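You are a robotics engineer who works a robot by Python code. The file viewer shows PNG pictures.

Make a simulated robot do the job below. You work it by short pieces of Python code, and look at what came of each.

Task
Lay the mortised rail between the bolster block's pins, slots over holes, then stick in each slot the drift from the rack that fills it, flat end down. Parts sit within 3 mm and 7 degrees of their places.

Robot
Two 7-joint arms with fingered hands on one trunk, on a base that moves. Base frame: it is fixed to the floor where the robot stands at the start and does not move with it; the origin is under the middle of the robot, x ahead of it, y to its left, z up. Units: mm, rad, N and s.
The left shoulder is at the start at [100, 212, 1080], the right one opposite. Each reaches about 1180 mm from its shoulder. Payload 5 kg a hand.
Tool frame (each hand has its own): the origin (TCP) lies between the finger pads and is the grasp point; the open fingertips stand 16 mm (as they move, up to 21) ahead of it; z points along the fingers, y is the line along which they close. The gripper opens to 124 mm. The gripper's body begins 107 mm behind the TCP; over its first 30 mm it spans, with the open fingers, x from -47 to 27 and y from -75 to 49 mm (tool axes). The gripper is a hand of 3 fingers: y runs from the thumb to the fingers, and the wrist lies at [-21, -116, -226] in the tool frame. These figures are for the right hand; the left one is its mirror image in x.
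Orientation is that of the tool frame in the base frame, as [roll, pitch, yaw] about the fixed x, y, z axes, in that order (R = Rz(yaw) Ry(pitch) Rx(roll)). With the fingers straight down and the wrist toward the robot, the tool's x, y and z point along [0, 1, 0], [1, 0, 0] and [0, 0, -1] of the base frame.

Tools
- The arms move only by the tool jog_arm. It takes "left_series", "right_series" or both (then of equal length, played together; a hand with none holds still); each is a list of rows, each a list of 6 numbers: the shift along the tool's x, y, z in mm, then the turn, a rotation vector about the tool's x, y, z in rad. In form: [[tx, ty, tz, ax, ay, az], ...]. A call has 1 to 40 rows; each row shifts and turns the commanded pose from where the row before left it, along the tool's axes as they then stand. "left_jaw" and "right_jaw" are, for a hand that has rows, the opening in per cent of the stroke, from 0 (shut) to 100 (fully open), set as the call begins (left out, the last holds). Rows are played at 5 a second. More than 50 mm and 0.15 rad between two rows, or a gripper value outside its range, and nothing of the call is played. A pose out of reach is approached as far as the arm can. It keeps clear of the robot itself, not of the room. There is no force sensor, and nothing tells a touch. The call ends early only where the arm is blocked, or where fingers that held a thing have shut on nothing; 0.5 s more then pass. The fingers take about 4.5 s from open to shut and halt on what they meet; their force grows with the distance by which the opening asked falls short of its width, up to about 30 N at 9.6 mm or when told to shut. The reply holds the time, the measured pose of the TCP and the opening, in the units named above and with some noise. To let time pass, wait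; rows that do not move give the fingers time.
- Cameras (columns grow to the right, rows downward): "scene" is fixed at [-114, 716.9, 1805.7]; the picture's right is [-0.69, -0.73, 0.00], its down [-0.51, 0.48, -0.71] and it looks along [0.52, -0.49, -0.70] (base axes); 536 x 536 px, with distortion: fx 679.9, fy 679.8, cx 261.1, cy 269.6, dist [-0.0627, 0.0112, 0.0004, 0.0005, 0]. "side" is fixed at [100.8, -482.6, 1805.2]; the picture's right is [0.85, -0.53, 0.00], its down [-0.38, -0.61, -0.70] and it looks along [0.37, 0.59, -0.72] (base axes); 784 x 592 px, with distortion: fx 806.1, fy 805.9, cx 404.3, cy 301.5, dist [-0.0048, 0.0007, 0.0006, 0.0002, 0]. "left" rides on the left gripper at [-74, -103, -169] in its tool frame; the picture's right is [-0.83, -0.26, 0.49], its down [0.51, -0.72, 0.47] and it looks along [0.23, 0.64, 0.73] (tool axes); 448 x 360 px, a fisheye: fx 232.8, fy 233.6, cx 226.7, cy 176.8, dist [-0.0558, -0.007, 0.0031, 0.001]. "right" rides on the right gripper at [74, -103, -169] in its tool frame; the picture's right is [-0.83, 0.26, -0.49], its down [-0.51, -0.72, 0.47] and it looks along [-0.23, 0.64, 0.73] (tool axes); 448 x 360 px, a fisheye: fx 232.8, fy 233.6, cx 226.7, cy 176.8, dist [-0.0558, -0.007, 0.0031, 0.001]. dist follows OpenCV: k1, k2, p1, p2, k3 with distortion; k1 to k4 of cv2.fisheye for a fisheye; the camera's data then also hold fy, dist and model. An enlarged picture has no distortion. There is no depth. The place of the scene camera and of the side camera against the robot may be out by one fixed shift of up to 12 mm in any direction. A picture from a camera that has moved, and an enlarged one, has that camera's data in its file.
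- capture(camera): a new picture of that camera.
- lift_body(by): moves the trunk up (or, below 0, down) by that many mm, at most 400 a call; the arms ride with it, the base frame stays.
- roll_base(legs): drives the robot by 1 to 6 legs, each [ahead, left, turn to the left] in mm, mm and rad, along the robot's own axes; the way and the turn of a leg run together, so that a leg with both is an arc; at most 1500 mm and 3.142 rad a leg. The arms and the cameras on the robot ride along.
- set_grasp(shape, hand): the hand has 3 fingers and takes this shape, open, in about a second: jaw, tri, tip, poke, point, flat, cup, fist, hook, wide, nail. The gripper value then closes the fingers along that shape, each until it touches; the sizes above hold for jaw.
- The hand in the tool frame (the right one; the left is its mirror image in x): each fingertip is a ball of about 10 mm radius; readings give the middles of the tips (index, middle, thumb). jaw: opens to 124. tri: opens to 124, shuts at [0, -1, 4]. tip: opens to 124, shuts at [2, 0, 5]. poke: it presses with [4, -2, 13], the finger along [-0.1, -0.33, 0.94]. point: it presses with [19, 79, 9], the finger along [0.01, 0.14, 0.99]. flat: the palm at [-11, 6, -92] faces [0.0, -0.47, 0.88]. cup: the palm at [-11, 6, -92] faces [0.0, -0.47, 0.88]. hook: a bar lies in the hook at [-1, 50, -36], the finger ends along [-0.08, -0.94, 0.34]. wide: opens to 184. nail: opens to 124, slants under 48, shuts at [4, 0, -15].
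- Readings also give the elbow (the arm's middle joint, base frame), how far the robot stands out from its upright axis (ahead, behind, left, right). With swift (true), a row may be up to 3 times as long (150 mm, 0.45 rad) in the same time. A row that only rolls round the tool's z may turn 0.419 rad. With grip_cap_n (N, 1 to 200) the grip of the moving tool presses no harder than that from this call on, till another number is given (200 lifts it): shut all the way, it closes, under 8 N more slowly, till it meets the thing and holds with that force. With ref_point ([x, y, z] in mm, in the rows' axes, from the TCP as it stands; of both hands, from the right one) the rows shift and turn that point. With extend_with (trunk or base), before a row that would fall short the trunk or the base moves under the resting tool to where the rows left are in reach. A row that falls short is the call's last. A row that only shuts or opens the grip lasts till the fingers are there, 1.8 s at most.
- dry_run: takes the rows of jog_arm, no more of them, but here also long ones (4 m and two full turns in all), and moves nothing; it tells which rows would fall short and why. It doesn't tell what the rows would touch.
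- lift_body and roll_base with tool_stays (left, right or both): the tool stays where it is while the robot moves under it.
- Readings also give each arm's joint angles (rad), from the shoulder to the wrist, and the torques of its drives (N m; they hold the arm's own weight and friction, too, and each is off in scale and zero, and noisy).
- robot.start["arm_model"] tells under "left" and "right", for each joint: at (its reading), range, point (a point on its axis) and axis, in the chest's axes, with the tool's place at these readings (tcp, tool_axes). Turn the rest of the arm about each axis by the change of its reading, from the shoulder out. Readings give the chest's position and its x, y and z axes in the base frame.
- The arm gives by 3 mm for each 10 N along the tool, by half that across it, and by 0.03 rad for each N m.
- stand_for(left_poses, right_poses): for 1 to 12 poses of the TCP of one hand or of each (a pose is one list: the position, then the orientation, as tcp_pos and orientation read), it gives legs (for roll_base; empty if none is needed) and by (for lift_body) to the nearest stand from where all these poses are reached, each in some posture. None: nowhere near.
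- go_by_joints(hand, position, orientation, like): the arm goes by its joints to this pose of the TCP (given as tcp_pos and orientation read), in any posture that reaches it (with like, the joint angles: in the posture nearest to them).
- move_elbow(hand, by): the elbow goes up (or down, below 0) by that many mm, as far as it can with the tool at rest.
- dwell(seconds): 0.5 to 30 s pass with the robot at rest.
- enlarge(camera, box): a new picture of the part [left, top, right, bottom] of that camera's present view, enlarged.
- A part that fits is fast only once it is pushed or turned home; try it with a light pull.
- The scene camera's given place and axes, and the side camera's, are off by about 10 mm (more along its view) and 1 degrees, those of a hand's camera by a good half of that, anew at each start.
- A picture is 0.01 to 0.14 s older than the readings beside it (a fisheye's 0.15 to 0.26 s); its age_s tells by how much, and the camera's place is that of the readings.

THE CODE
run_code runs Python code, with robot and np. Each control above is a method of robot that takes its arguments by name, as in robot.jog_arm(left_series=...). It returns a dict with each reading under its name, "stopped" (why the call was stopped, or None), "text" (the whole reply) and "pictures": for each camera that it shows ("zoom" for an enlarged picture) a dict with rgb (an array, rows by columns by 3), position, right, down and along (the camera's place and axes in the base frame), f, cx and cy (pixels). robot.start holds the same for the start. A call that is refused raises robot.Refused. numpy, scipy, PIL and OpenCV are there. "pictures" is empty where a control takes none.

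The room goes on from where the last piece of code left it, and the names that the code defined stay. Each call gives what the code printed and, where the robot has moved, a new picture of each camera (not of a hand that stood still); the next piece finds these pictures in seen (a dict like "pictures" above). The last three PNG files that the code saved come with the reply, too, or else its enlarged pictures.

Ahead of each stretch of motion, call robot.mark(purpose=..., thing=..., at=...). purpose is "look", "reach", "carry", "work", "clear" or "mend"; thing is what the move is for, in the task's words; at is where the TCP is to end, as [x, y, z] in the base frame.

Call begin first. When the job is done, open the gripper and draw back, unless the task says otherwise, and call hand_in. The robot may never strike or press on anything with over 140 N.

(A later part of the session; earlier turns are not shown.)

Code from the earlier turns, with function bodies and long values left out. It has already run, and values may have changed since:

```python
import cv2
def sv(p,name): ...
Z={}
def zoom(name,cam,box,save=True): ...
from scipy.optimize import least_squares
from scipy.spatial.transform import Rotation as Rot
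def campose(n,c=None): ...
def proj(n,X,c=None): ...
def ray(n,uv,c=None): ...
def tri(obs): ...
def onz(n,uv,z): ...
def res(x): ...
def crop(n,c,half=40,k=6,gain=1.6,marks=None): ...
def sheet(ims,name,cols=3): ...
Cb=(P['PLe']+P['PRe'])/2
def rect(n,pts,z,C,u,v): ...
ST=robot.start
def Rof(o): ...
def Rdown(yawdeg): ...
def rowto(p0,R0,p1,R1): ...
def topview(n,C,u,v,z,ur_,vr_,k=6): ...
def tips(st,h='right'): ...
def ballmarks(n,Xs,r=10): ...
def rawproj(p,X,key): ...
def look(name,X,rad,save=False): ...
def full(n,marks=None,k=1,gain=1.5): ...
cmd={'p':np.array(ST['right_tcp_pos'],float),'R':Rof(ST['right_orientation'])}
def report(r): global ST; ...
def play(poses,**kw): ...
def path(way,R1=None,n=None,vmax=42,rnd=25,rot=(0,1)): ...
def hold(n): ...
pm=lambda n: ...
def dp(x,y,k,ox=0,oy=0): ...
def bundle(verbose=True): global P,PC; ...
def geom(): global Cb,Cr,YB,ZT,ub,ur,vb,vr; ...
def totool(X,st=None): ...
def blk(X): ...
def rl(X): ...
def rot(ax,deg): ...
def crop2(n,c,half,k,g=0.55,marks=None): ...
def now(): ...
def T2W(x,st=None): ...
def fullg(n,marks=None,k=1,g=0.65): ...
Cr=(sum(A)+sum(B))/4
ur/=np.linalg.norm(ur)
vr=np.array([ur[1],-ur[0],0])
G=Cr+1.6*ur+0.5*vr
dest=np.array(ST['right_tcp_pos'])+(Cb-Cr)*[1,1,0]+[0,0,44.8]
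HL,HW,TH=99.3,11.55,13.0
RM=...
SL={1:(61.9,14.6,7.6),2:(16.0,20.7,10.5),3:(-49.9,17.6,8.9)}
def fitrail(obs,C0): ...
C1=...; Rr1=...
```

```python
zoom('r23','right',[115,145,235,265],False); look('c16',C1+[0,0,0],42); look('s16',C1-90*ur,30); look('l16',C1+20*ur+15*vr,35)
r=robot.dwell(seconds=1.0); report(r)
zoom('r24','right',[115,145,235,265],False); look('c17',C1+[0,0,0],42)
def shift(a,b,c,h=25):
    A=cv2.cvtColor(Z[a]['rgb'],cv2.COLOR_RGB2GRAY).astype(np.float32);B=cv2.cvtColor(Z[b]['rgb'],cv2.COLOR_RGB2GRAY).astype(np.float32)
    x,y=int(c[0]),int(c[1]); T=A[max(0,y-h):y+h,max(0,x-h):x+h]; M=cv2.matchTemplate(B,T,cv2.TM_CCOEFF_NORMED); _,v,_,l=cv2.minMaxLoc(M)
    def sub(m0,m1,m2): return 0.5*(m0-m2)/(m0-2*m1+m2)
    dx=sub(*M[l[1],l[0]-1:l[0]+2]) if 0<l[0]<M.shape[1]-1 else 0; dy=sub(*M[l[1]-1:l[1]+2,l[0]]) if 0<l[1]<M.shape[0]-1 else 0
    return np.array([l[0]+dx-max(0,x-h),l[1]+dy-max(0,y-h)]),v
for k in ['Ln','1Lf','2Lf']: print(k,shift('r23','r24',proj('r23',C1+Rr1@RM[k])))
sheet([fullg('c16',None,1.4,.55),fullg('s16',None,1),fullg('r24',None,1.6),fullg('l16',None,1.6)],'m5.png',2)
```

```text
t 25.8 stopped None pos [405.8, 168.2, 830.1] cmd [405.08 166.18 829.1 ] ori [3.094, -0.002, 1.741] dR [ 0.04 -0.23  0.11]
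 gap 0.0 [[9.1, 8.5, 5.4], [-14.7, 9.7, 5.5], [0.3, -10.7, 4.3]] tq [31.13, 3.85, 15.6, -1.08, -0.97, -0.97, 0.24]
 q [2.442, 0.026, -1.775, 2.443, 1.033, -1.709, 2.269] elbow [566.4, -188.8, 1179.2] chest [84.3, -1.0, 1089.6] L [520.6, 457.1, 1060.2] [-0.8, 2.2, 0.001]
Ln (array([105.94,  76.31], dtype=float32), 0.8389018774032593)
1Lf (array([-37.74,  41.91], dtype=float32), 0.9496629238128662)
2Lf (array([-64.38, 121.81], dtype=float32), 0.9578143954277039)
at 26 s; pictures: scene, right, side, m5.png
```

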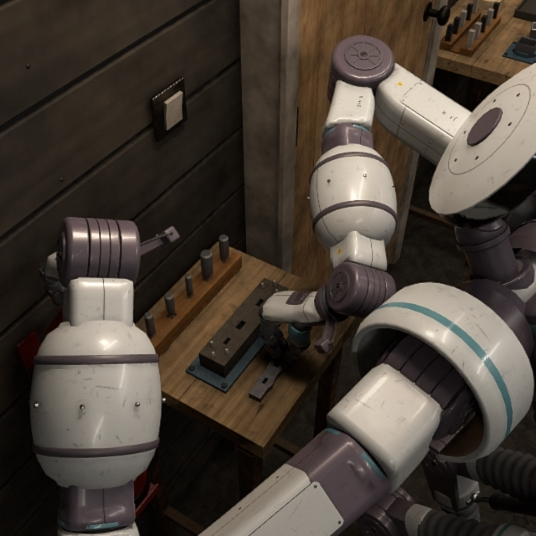

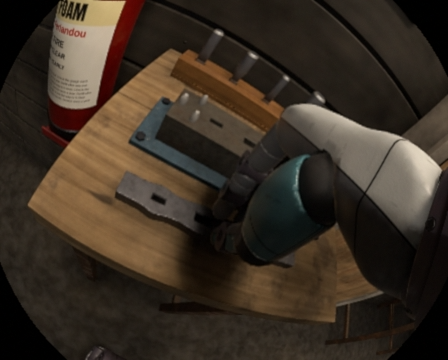

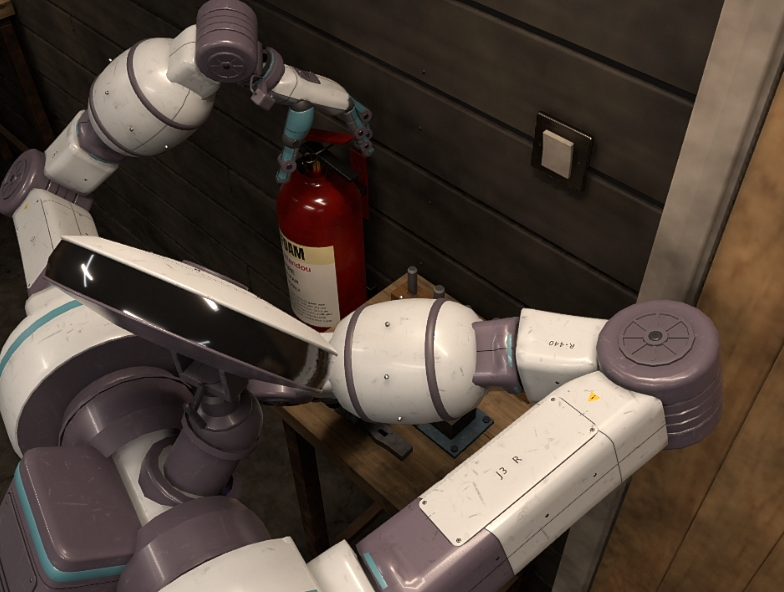

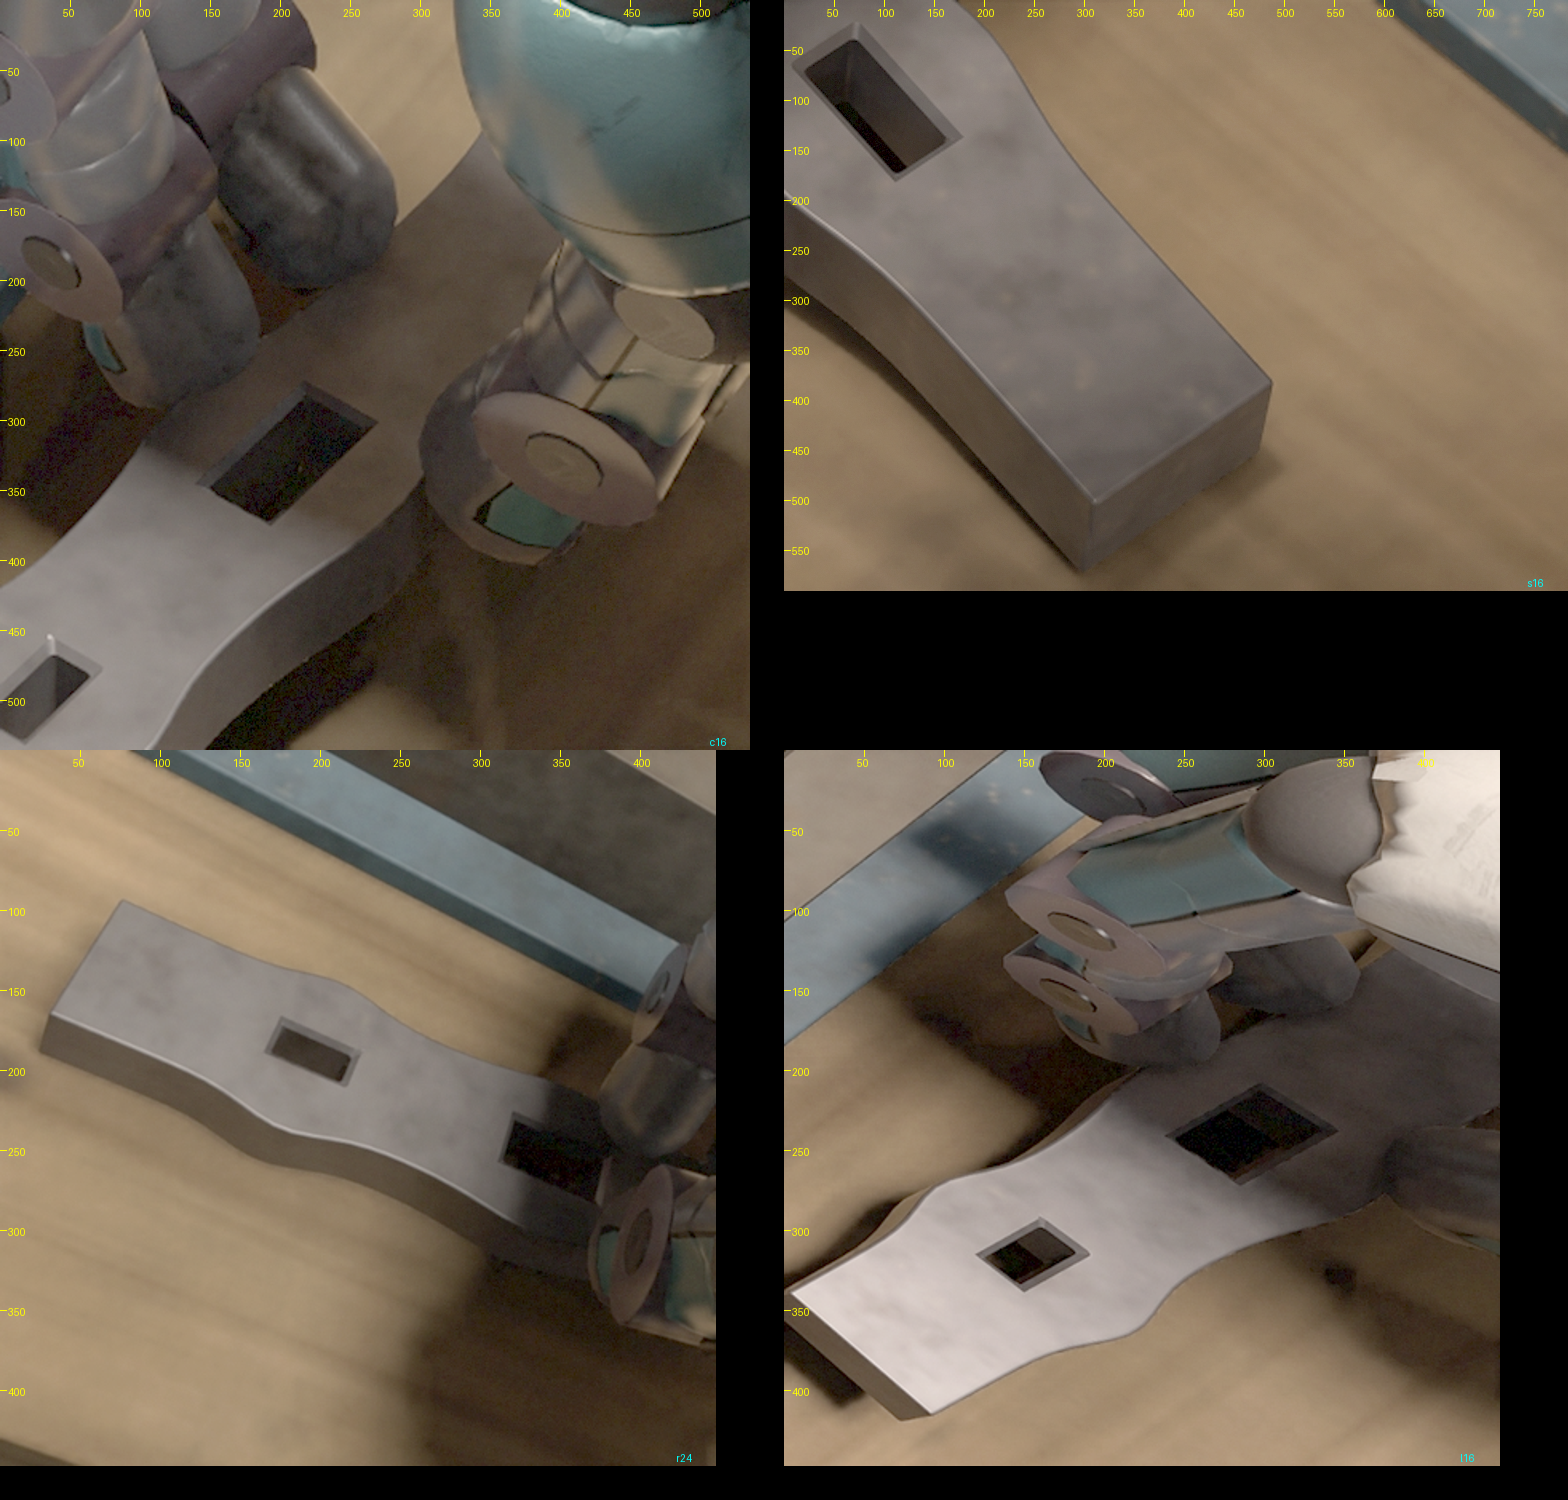

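```python
look('c18',Cr+55*ur,60); look('s18',Cr-75*ur,45)
sheet([fullg('c18',None,1.25,.8),fullg('s18',None,1,.7)],'m6.png',2)
for uv in [(264,446),(362,305)]:
    p=robot.start['pictures']['scene']; K=np.array([[p['f'],0,p['cx']],[0,p['fy'],p['cy']],[0,0,1]]); q=cv2.undistortPoints(np.array([[uv]],float),K,np.array(p['dist']),P=K)[0,0]; Z['c_t']=p; print(blk(onz('c_t',q,802.3)))
```

```text
[ 186.36 -158.75  802.3 ]
[-186.81 -155.53  802.3 ]
at 26 s; pictures: m6.png
```

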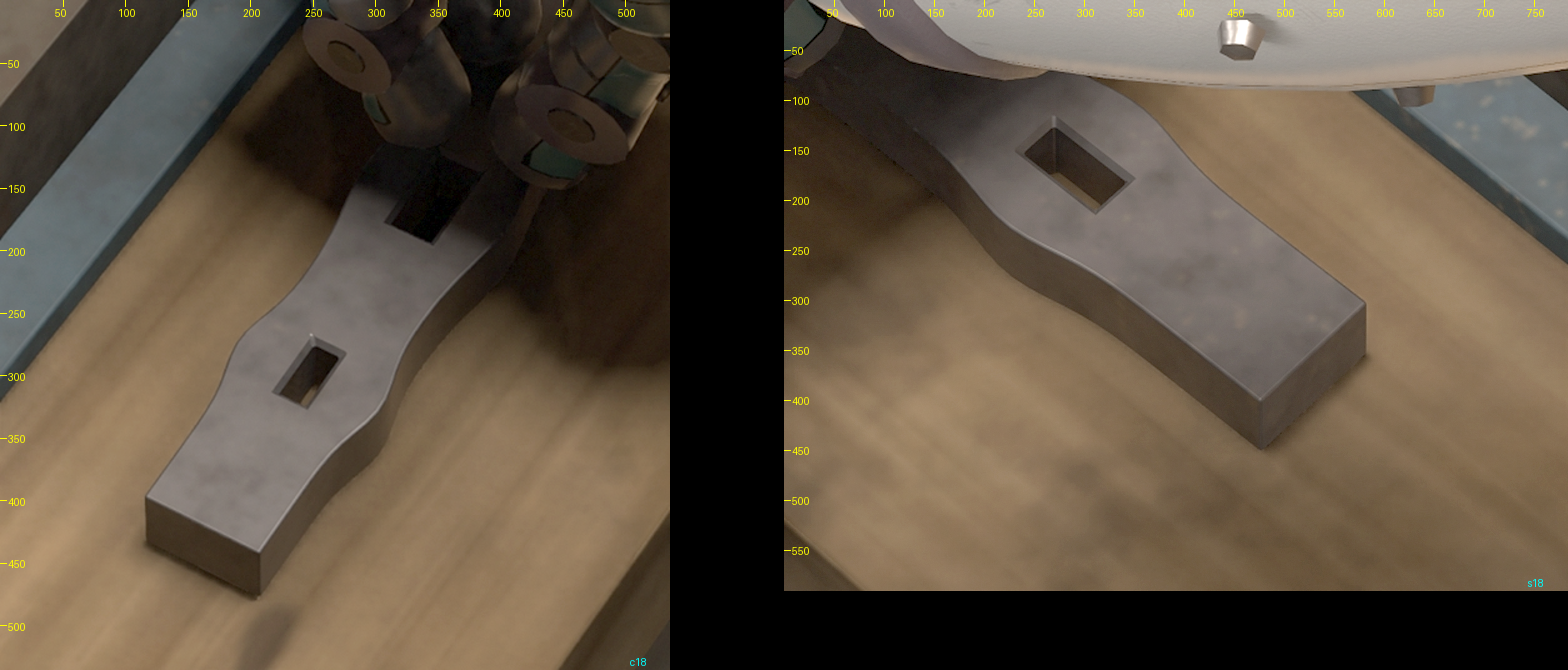

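```python
C1,Rr1=fitrail([('c18','Lf',dp(145,496,1.25)),('c18','Ln',dp(260,553,1.25)),('c18','Lnb',dp(259,597,1.25)),('c18','Lfb',dp(145,542,1.25)),('c18','2Lf',dp(385,222,1.25)),('c18','2Ln',dp(433,245,1.25)),
('s18','Rf',(1366-784,302)),('s18','Rn',(1261-784,401)),('s18','Rnb',(1261-784,450)),('s18','3Lf',(1054-784,115)),('s18','3Rn',(1096-784,214)),('s18','3Ln',(1014-784,151)),('s18','3Rf',(1136-784,178))],Cr)
Cr=C1*[1,1,0]+[0,0,815.3]; ur=Rr1[:,1]*[1,1,0]; ur/=np.linalg.norm(ur); vr=np.array([ur[1],-ur[0],0]); YR=np.degrees(np.arctan2(vr[1],vr[0])); print(blk(Cr),YR)
tl=tips(ST,'left')
look('s19',tl[2],28); look('s20',tl[0],28); look('l19',tl[2],25); look('s21',tips(ST)[2],28)
sheet([fullg('s19',ballmarks('s19',tl),1,.7),fullg('s20',ballmarks('s20',tl),1,.7),fullg('l19',None,1.3,.7),fullg('s21',ballmarks('s21',tips(ST)),1,.5)],'m7.png',2)
```

```text
rail C [406.08 168.46 815.03] yaw,pitch(left up),roll [15.27 -0.24 -0.14] rms 1.2 max 2.4
[ 17.87 -92.32 815.3 ] 15.273967712504339
at 26 s; pictures: m7.png
```

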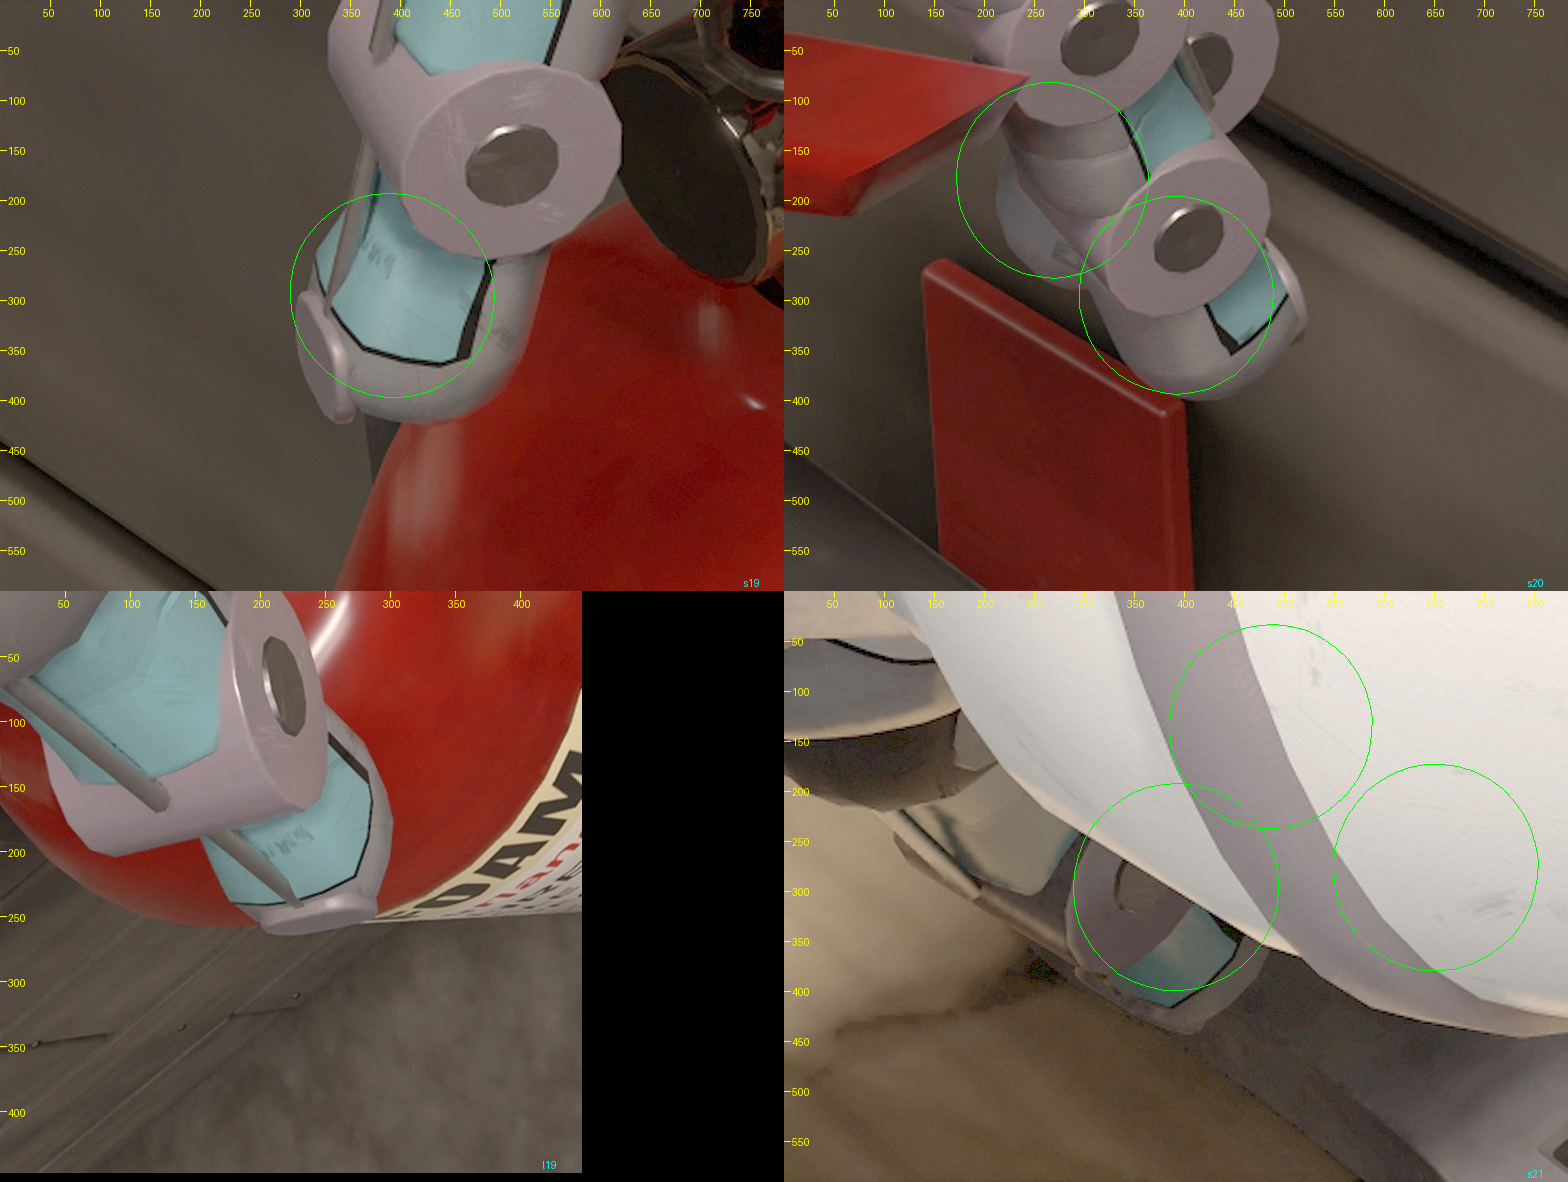

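```python
R1=rot(ur,-6)@Rdown(YR)
mid=np.array([3.6,0,-15.3])
Gm=Cr-0.5*ur-3.5*vr; Gm[2]=815.0
tgt=Gm-R1@mid+np.array([0.2,-1.5,0]); print(tgt)
robot.mark(purpose='mend',thing='mortised rail',at=[float(a) for a in tgt])
r=play(path([[tgt[0],tgt[1],864]],R1,n=3),right_jaw=30)
r=robot.set_grasp(shape='nail',hand='right'); report(r)
r=play(hold(1),right_jaw=28)
r=play(path([tgt+[0,0,5]],n=6))
print([rl(t) for t in tips(ST)])
tr=tips(ST); ST12=ST
look('c20',Gm+[15,0,10],55); look('r25',(tr[0]+tr[2])/2,50); look('l20',Gm+[25,0,15],45)
sheet([fullg('c20',None,1.25,.55),fullg('r25',None,1.5,.55),fullg('l20',None,1.5,.7)],'m8.png',2)
```

```text
[405.53 162.5  799.78]
t 26.9 stopped None pos [404.4, 163.0, 865.2] cmd [405.53 162.5  864.  ] ori [3.037, -0.003, 1.836] dR [ 0.16  0.05 -0.08]
 gap 35.6 [[7.9, 28.2, 4.8], [-14.7, 28.3, 3.9], [0.3, -28.6, 4.0]] tq [30.15, 4.6, 14.88, -2.48, -1.07, -0.95, 0.28]
 q [2.503, 0.063, -1.735, 2.492, 1.016, -1.681, 2.197] elbow [560.5, -206.8, 1213.4] chest [84.4, -0.5, 1091.5] L [520.8, 457.0, 1060.0] [-0.8, 2.2, 0.001]
t 27.8 stopped None pos [404.1, 163.1, 865.1] cmd [405.53 162.5  864.  ] ori [3.037, -0.003, 1.836] dR [ 0.16  0.05 -0.08]
 gap 111.8 [[-0.1, 71.4, 3.1], [-13.8, -3.5, -53.5], [0.1, -71.2, 2.6]] tq [30.64, 4.16, 15.0, -1.99, -1.22, -0.97, 0.24]
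 q [2.503, 0.063, -1.735, 2.492, 1.016, -1.681, 2.197] elbow [561.7, -207.1, 1213.2] chest [84.1, -0.4, 1091.5] L [520.5, 457.1, 1060.2] [-0.8, 2.2, 0.001]
t 30.1 stopped None pos [404.2, 163.1, 865.1] cmd [405.53 162.5  864.  ] ori [3.037, -0.003, 1.836] dR [ 0.16  0.05 -0.08]
 gap 34.8 [[3.4, 26.7, -15.2], [-12.9, -5.7, -57.8], [3.2, -27.6, -15.8]] tq [30.55, 4.22, 14.83, -2.05, -1.12, -0.95, 0.21]
 q [2.503, 0.063, -1.735, 2.492, 1.016, -1.681, 2.197] elbow [561.7, -207.1, 1213.2] chest [84.1, -0.4, 1091.5] L [520.6, 457.1, 1060.2] [-0.8, 2.2, 0.001]
t 31.6 stopped None pos [405.2, 162.8, 803.5] cmd [405.53 162.5  804.78] ori [3.037, -0.001, 1.836] dR [ 0.05  0.02 -0.08]
 gap 34.4 [[3.4, 26.7, -15.2], [-12.9, -5.7, -57.8], [2.1, -28.3, -16.1]] tq [31.56, 3.81, 15.31, -0.21, -1.16, -1.05, 0.27]
 q [2.426, 0.019, -1.873, 2.477, 0.873, -1.679, 2.253] elbow [568.2, -185.7, 1175.9] chest [83.9, -0.5, 1091.9] L [520.5, 457.1, 1060.4] [-0.8, 2.2, 0.001]
[array([ -1.88,  22.63, 821.41]), array([-18.16, -14.06, 860.38]), array([ -3.09, -32.16, 816.56])]
at 32 s; pictures: scene, right, side, m8.png
```

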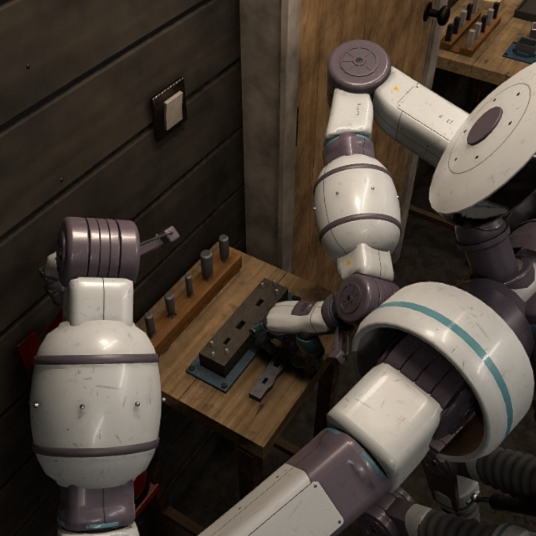

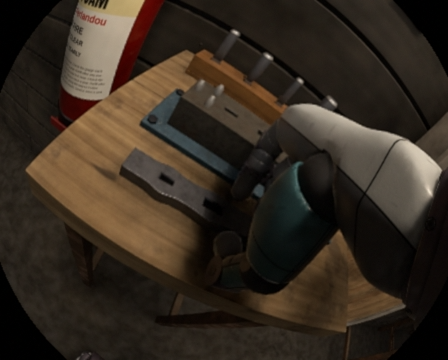

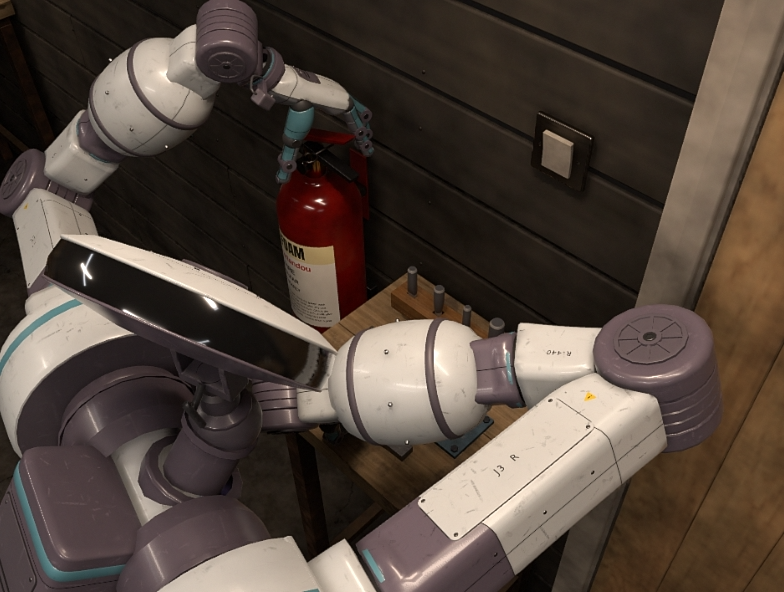

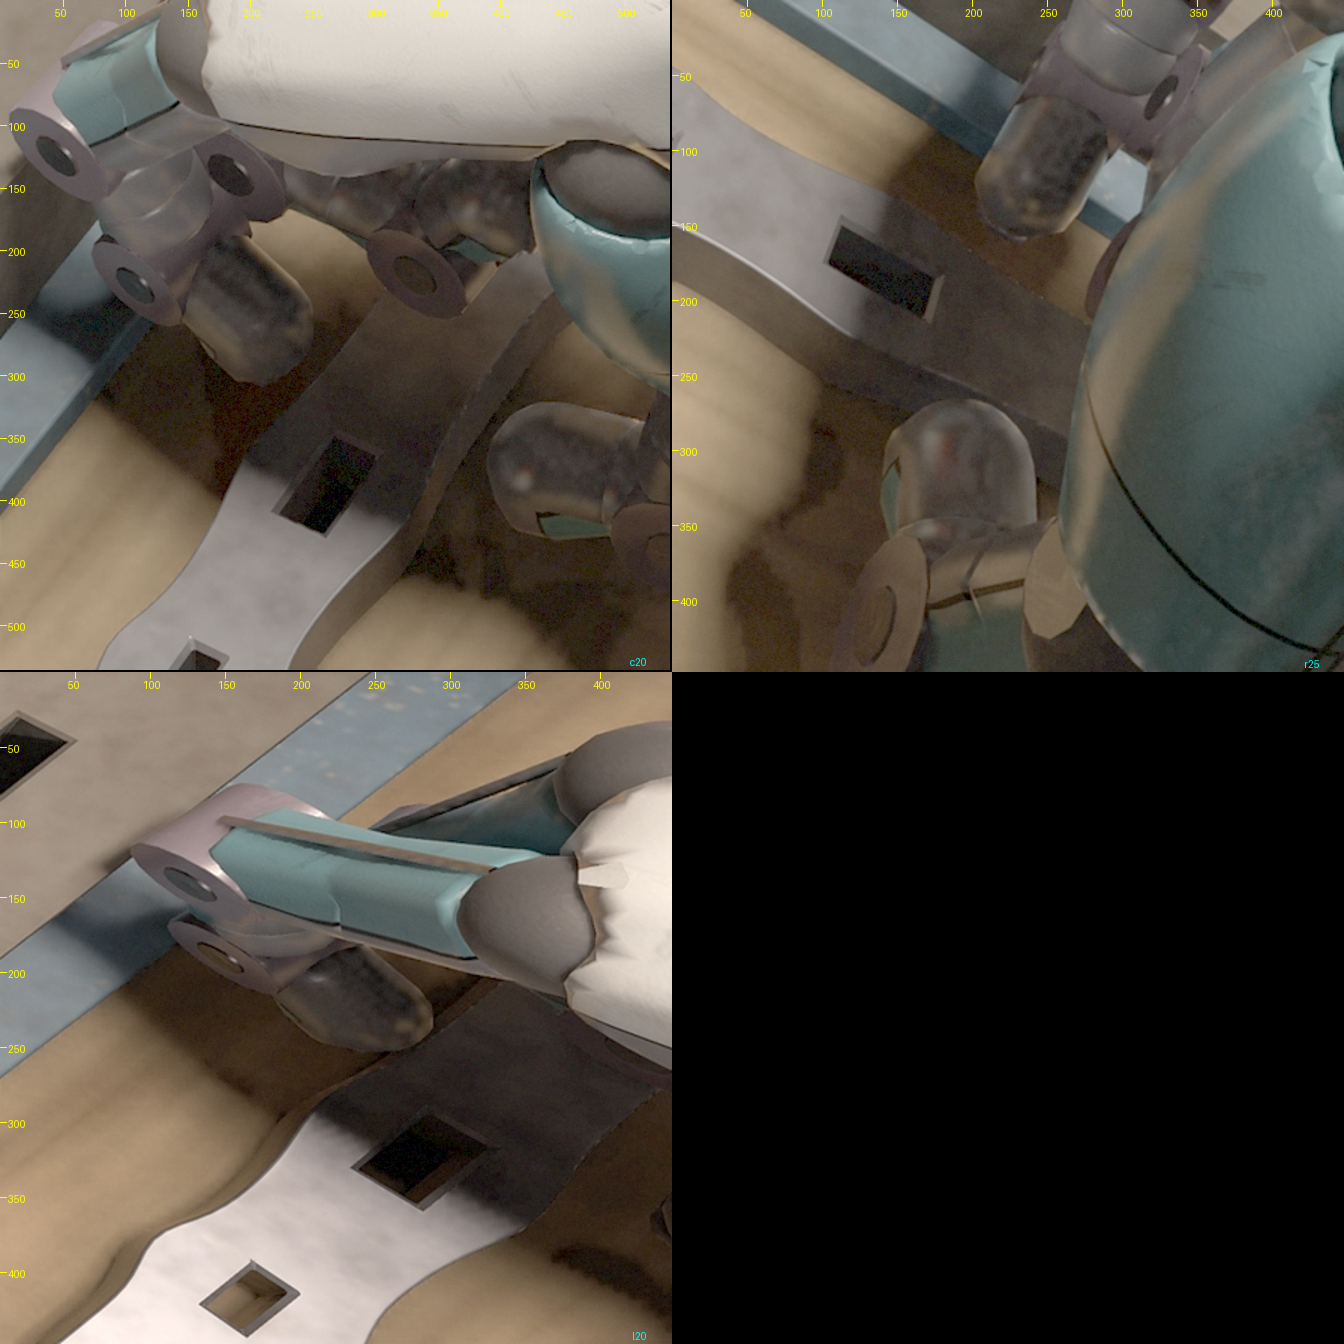

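```python
X,e=tri([('c20',dp(56,156,1.25)),('l20',dp(190,885,1.5,0,672))]); print('PIP',totool(X),blk(X),e)
pip=totool(X); itip=np.array([3.7,27,-14.6])
def about(pt_tool,dw,R1):
    # commanded TCP so that tool point moves by dw (world) while turning to R1
    return cmd['p']+cmd['R']@pt_tool+dw-R1@pt_tool
R1=rot(ur,-3.0)@Rdown(YR)
dw=np.array([0,0,-7.5])-1.2*vr+1.0*ur
p1=about(itip,dw,R1); off=np.array(ST['right_tcp_pos'])-cmd['p']
b=blk(p1+off+R1@pip); print('PIP then',b,np.hypot(b[1]+27.7,b[2]-846.8))
r=play(path([p1],R1,n=4))
print([rl(t) for t in tips(ST)])
tr=tips(ST); ST13=ST
look('c21',Gm+[10,0,10],55); look('r26',(tr[0]+tr[2])/2,50); look('l21',Gm+[25,0,15],45)
sheet([fullg('c21',None,1.25,.55),fullg('r26',None,1.5,.55),fullg('l21',None,1.5,.7)],'m9.png',2)
```

```text
PIP [ 16.29  62.75 -51.62] [ 30.3  -37.95 861.4 ] [0.7320783387336619, 0.7320783387336887]
PIP then [ 31.46 -37.13 852.18] 10.856412819760752
t 32.9 stopped None pos [402.3, 164.2, 800.2] cmd [403.27 162.92 798.63] ori [3.084, -0.002, 1.839] dR [ 0.19 -0.26  0.09]
 gap 34.3 [[3.4, 26.7, -15.2], [-12.9, -5.7, -57.8], [2.1, -28.3, -16.1]] tq [31.1, 3.81, 14.43, -0.52, -1.11, -1.07, 0.3]
 q [2.41, 0.031, -1.862, 2.463, 0.904, -1.651, 2.225] elbow [573.3, -197.4, 1167.9] chest [83.8, -0.7, 1091.2] L [520.3, 456.9, 1060.4] [-0.8, 2.2, 0.001]
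[array([  0.3 ,  21.01, 816.92]), array([-16.14, -13.77, 857.55]), array([ -1.08, -33.95, 814.65])]
at 33 s; pictures: scene, right, side, m9.png
```

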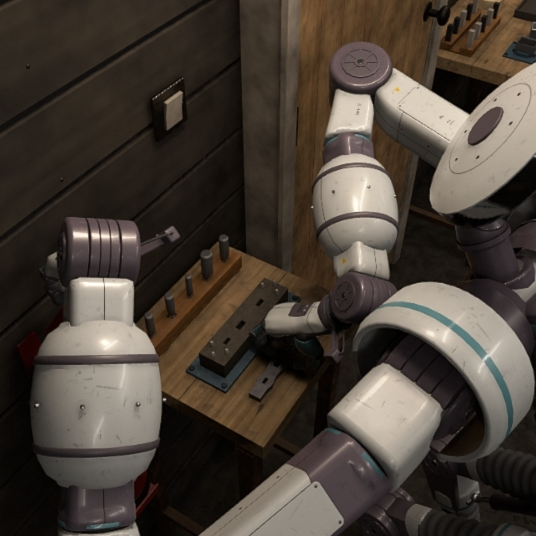

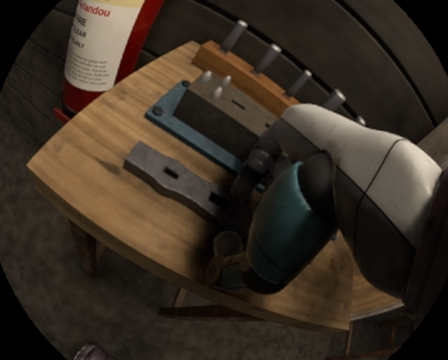

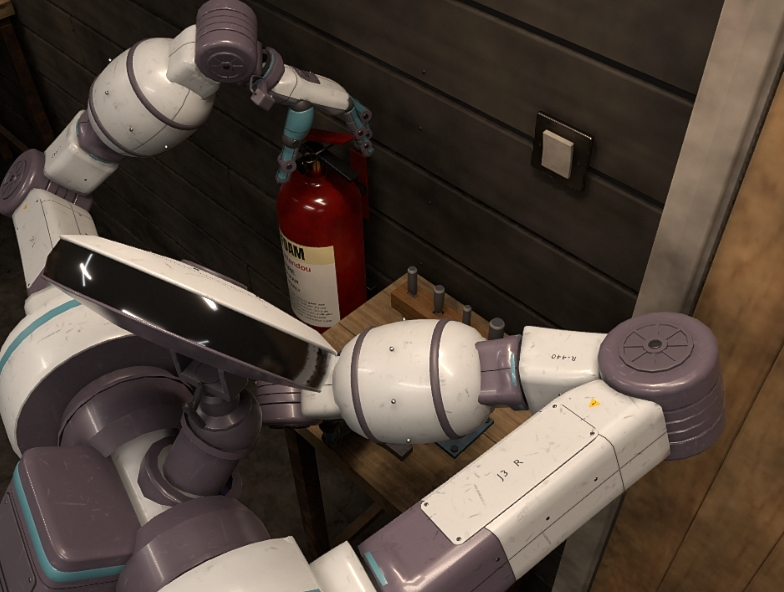

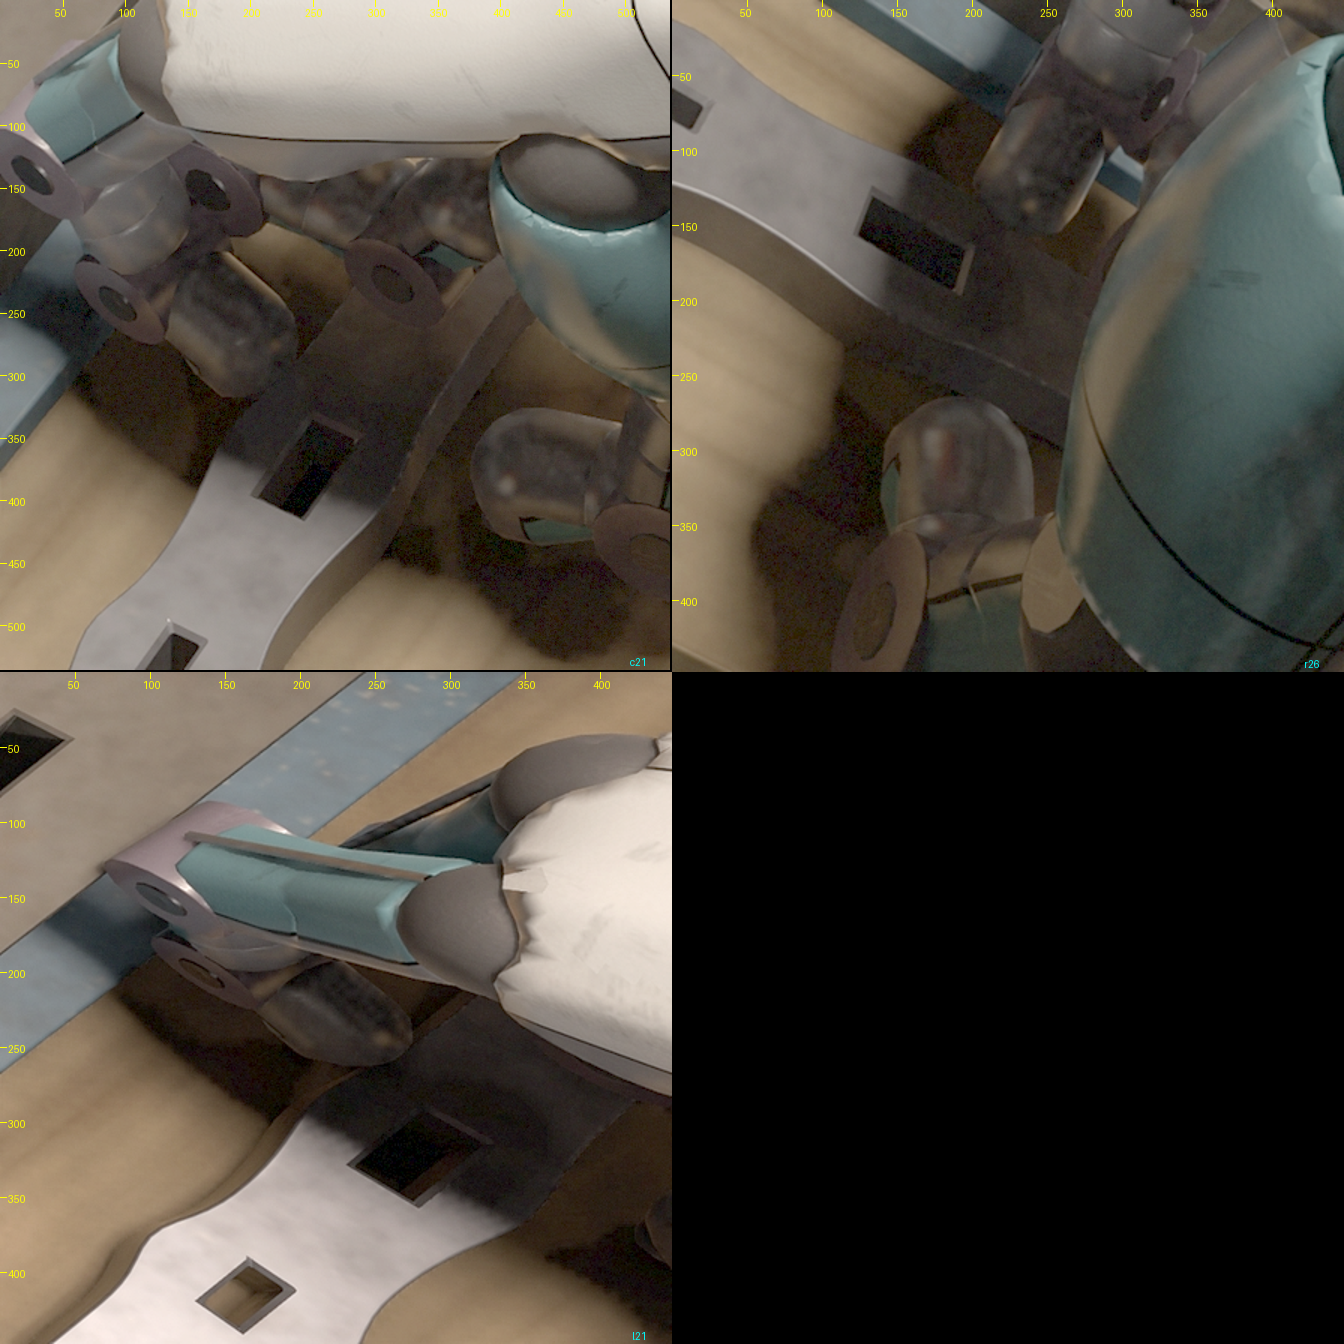

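```python
R1=rot(ur,-1.2)@Rdown(YR)
p1=about(itip,np.array([0,0,-4.5])-2.2*vr-0.5*ur,R1)
r=play(path([p1],R1,n=4))
print([rl(t) for t in tips(ST)])
tr=tips(ST); ST14=ST
look('c22',Gm+[10,0,10],55); look('r27',(tr[0]+tr[2])/2,50); look('l22',Gm+[25,0,15],45)
sheet([fullg('c22',None,1.25,.55),fullg('r27',None,1.5,.55),fullg('l22',None,1.5,.7)],'m10.png',2)
```

```text
t 34.2 stopped None pos [399.8, 162.7, 796.7] cmd [400.8  161.73 794.96] ori [3.111, -0.003, 1.839] dR [ 0.31 -0.49  0.09]
 gap 35.7 [[4.3, 28.0, -13.7], [-12.9, -5.7, -57.8], [2.1, -28.3, -16.1]] tq [31.3, 3.82, 13.92, -0.48, -0.98, -0.97, 0.23]
 q [2.403, 0.04, -1.859, 2.459, 0.918, -1.637, 2.213] elbow [573.8, -195.9, 1164.1] chest [83.8, -0.6, 1091.2] L [520.3, 457.0, 1060.4] [-0.8, 2.2, 0.001]
[array([  0.4 ,  19.98, 811.26]), array([-16.98, -15.02, 854.26]), array([ -1.89, -36.36, 811.93])]
at 34 s; pictures: scene, right, side, m10.png
```

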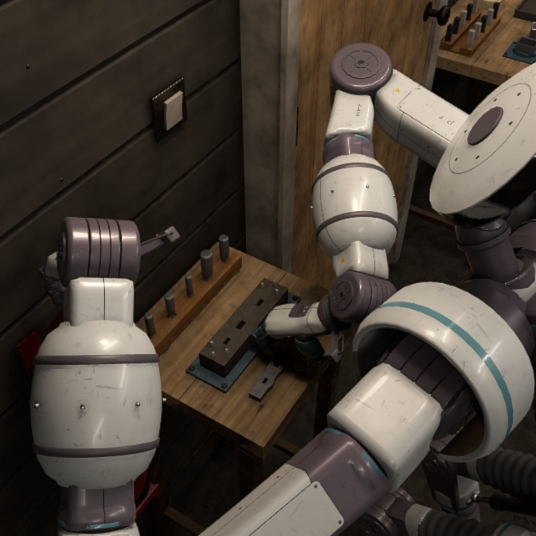

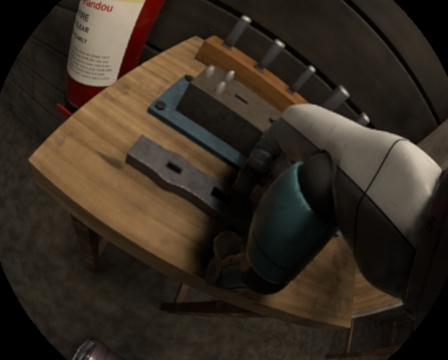

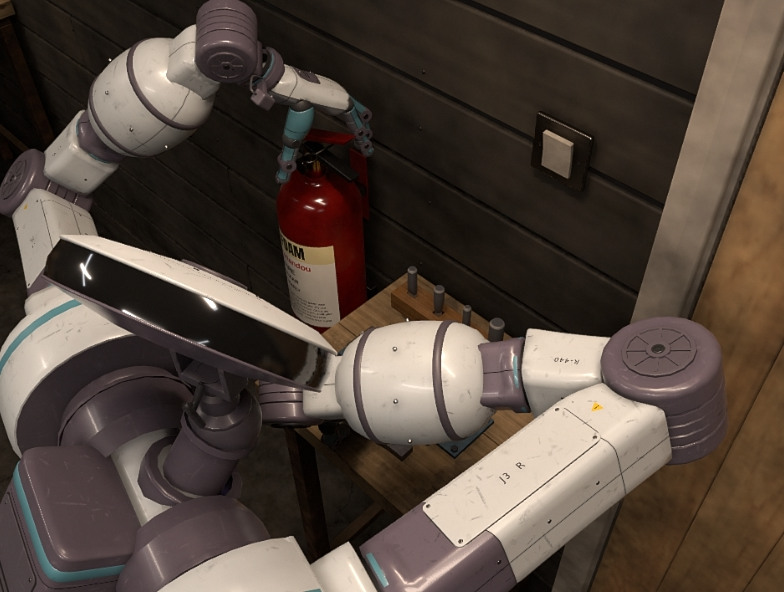

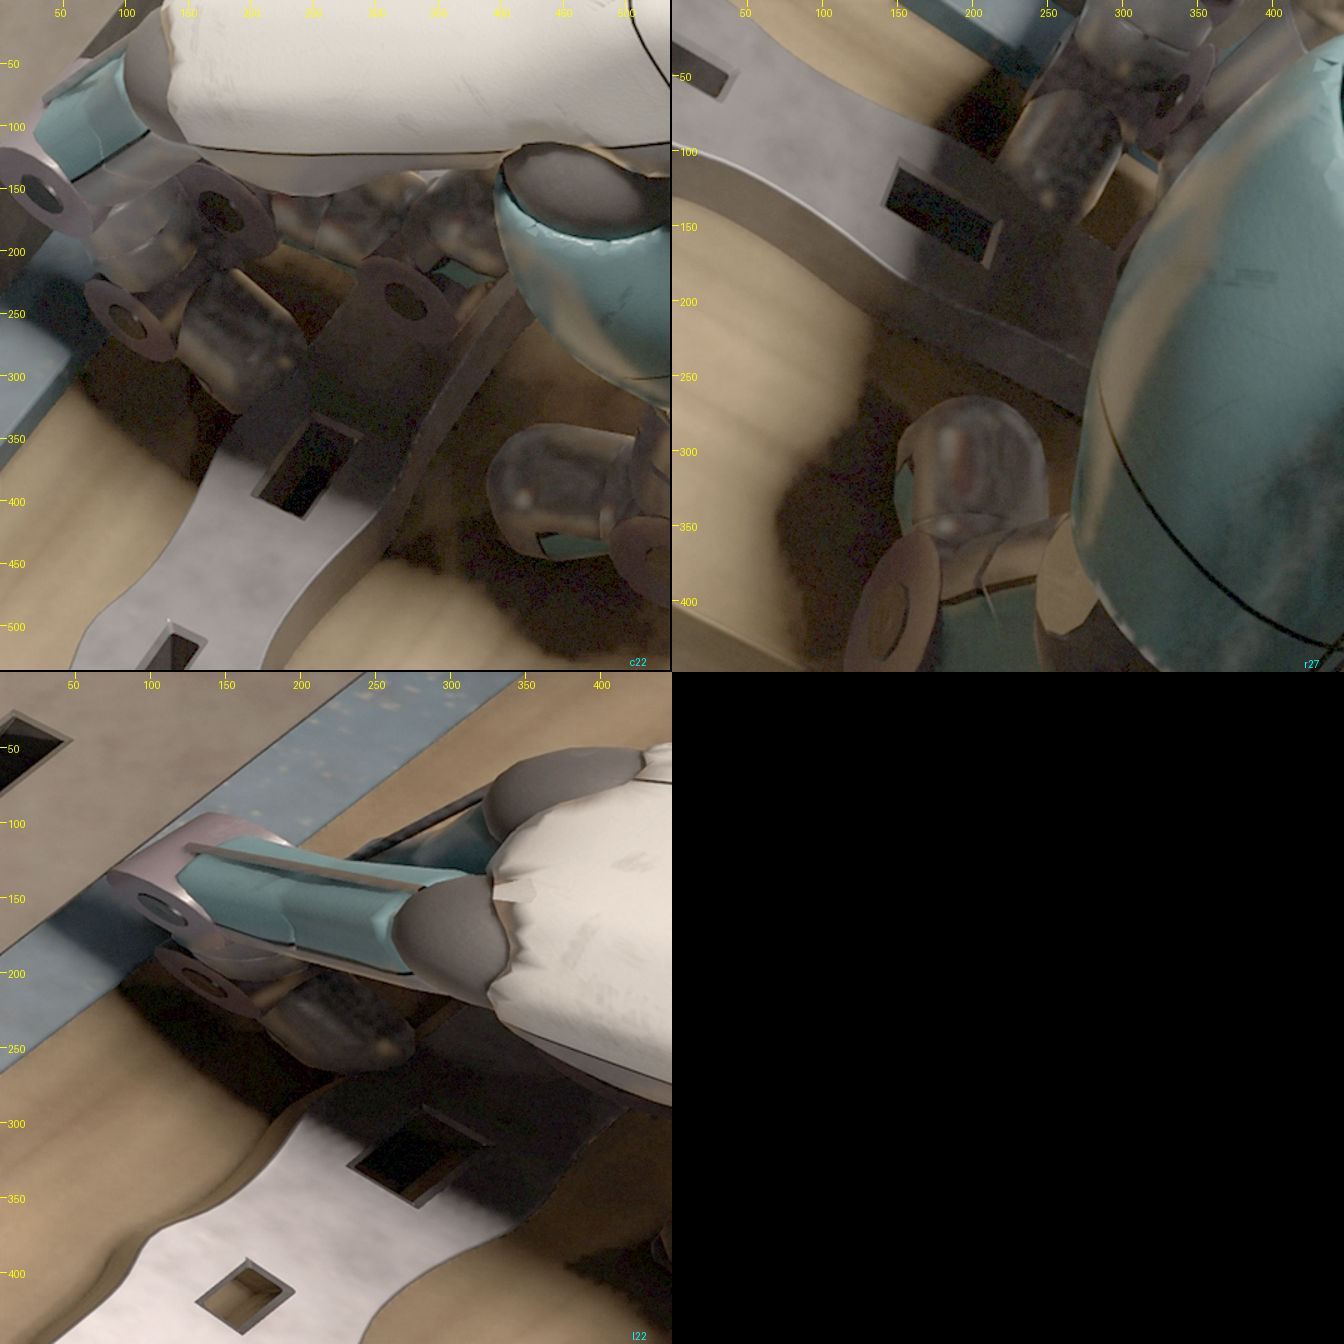

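```python
def lookavg(name,X,rad,n=6):
    acc=[look(name,X,rad)['rgb'].astype(float) for _ in range(n)]
    Z[name]=dict(Z[name]); Z[name]['rgb']=np.mean(acc,0); return Z[name]
it=tips(ST)[0]
lookavg('c23',it-3*vr,26); lookavg('r28',it-3*vr,24); lookavg('l23',it-3*vr,22); lookavg('c24',tips(ST)[2]-8*vr,30)
def auto(n,marks=None,k=1.3):
    old=Z[n]['rgb']; Z[n]=dict(Z[n]); m=np.percentile(old.mean(2),80); Z[n]['rgb']=np.clip(200*(old/m)**0.8,0,255).astype(np.uint8)
    I=full(n,marks,k,1.15); Z[n]['rgb']=old; return I
sheet([auto('c23',ballmarks('c23',[it])),auto('r28',ballmarks('r28',[it]),1.5),auto('l23',ballmarks('l23',[it]),1.5),auto('c24',ballmarks('c24',[tips(ST)[2]]))],'m11.png',2)
for k,o in {'DIP':[('c22',dp(127,322,1.25)),('l22',dp(207,983,1.5,0,672))],'PIP':[('c22',dp(42,194,1.25)),('l22',dp(163,908,1.5,0,672))]}.items():
    X,e=tri(o); print(k,totool(X),rl(X),e)
```

```text
DIP [ 12.39  47.22 -22.39] [  8.5   38.92 820.56] [0.567099283649082, 0.5670992836492028]
PIP [ 14.63  63.01 -48.48] [ 10.68  53.9  847.13] [0.43666630247467664, 0.43666630247459176]
at 34 s; pictures: m11.png
```

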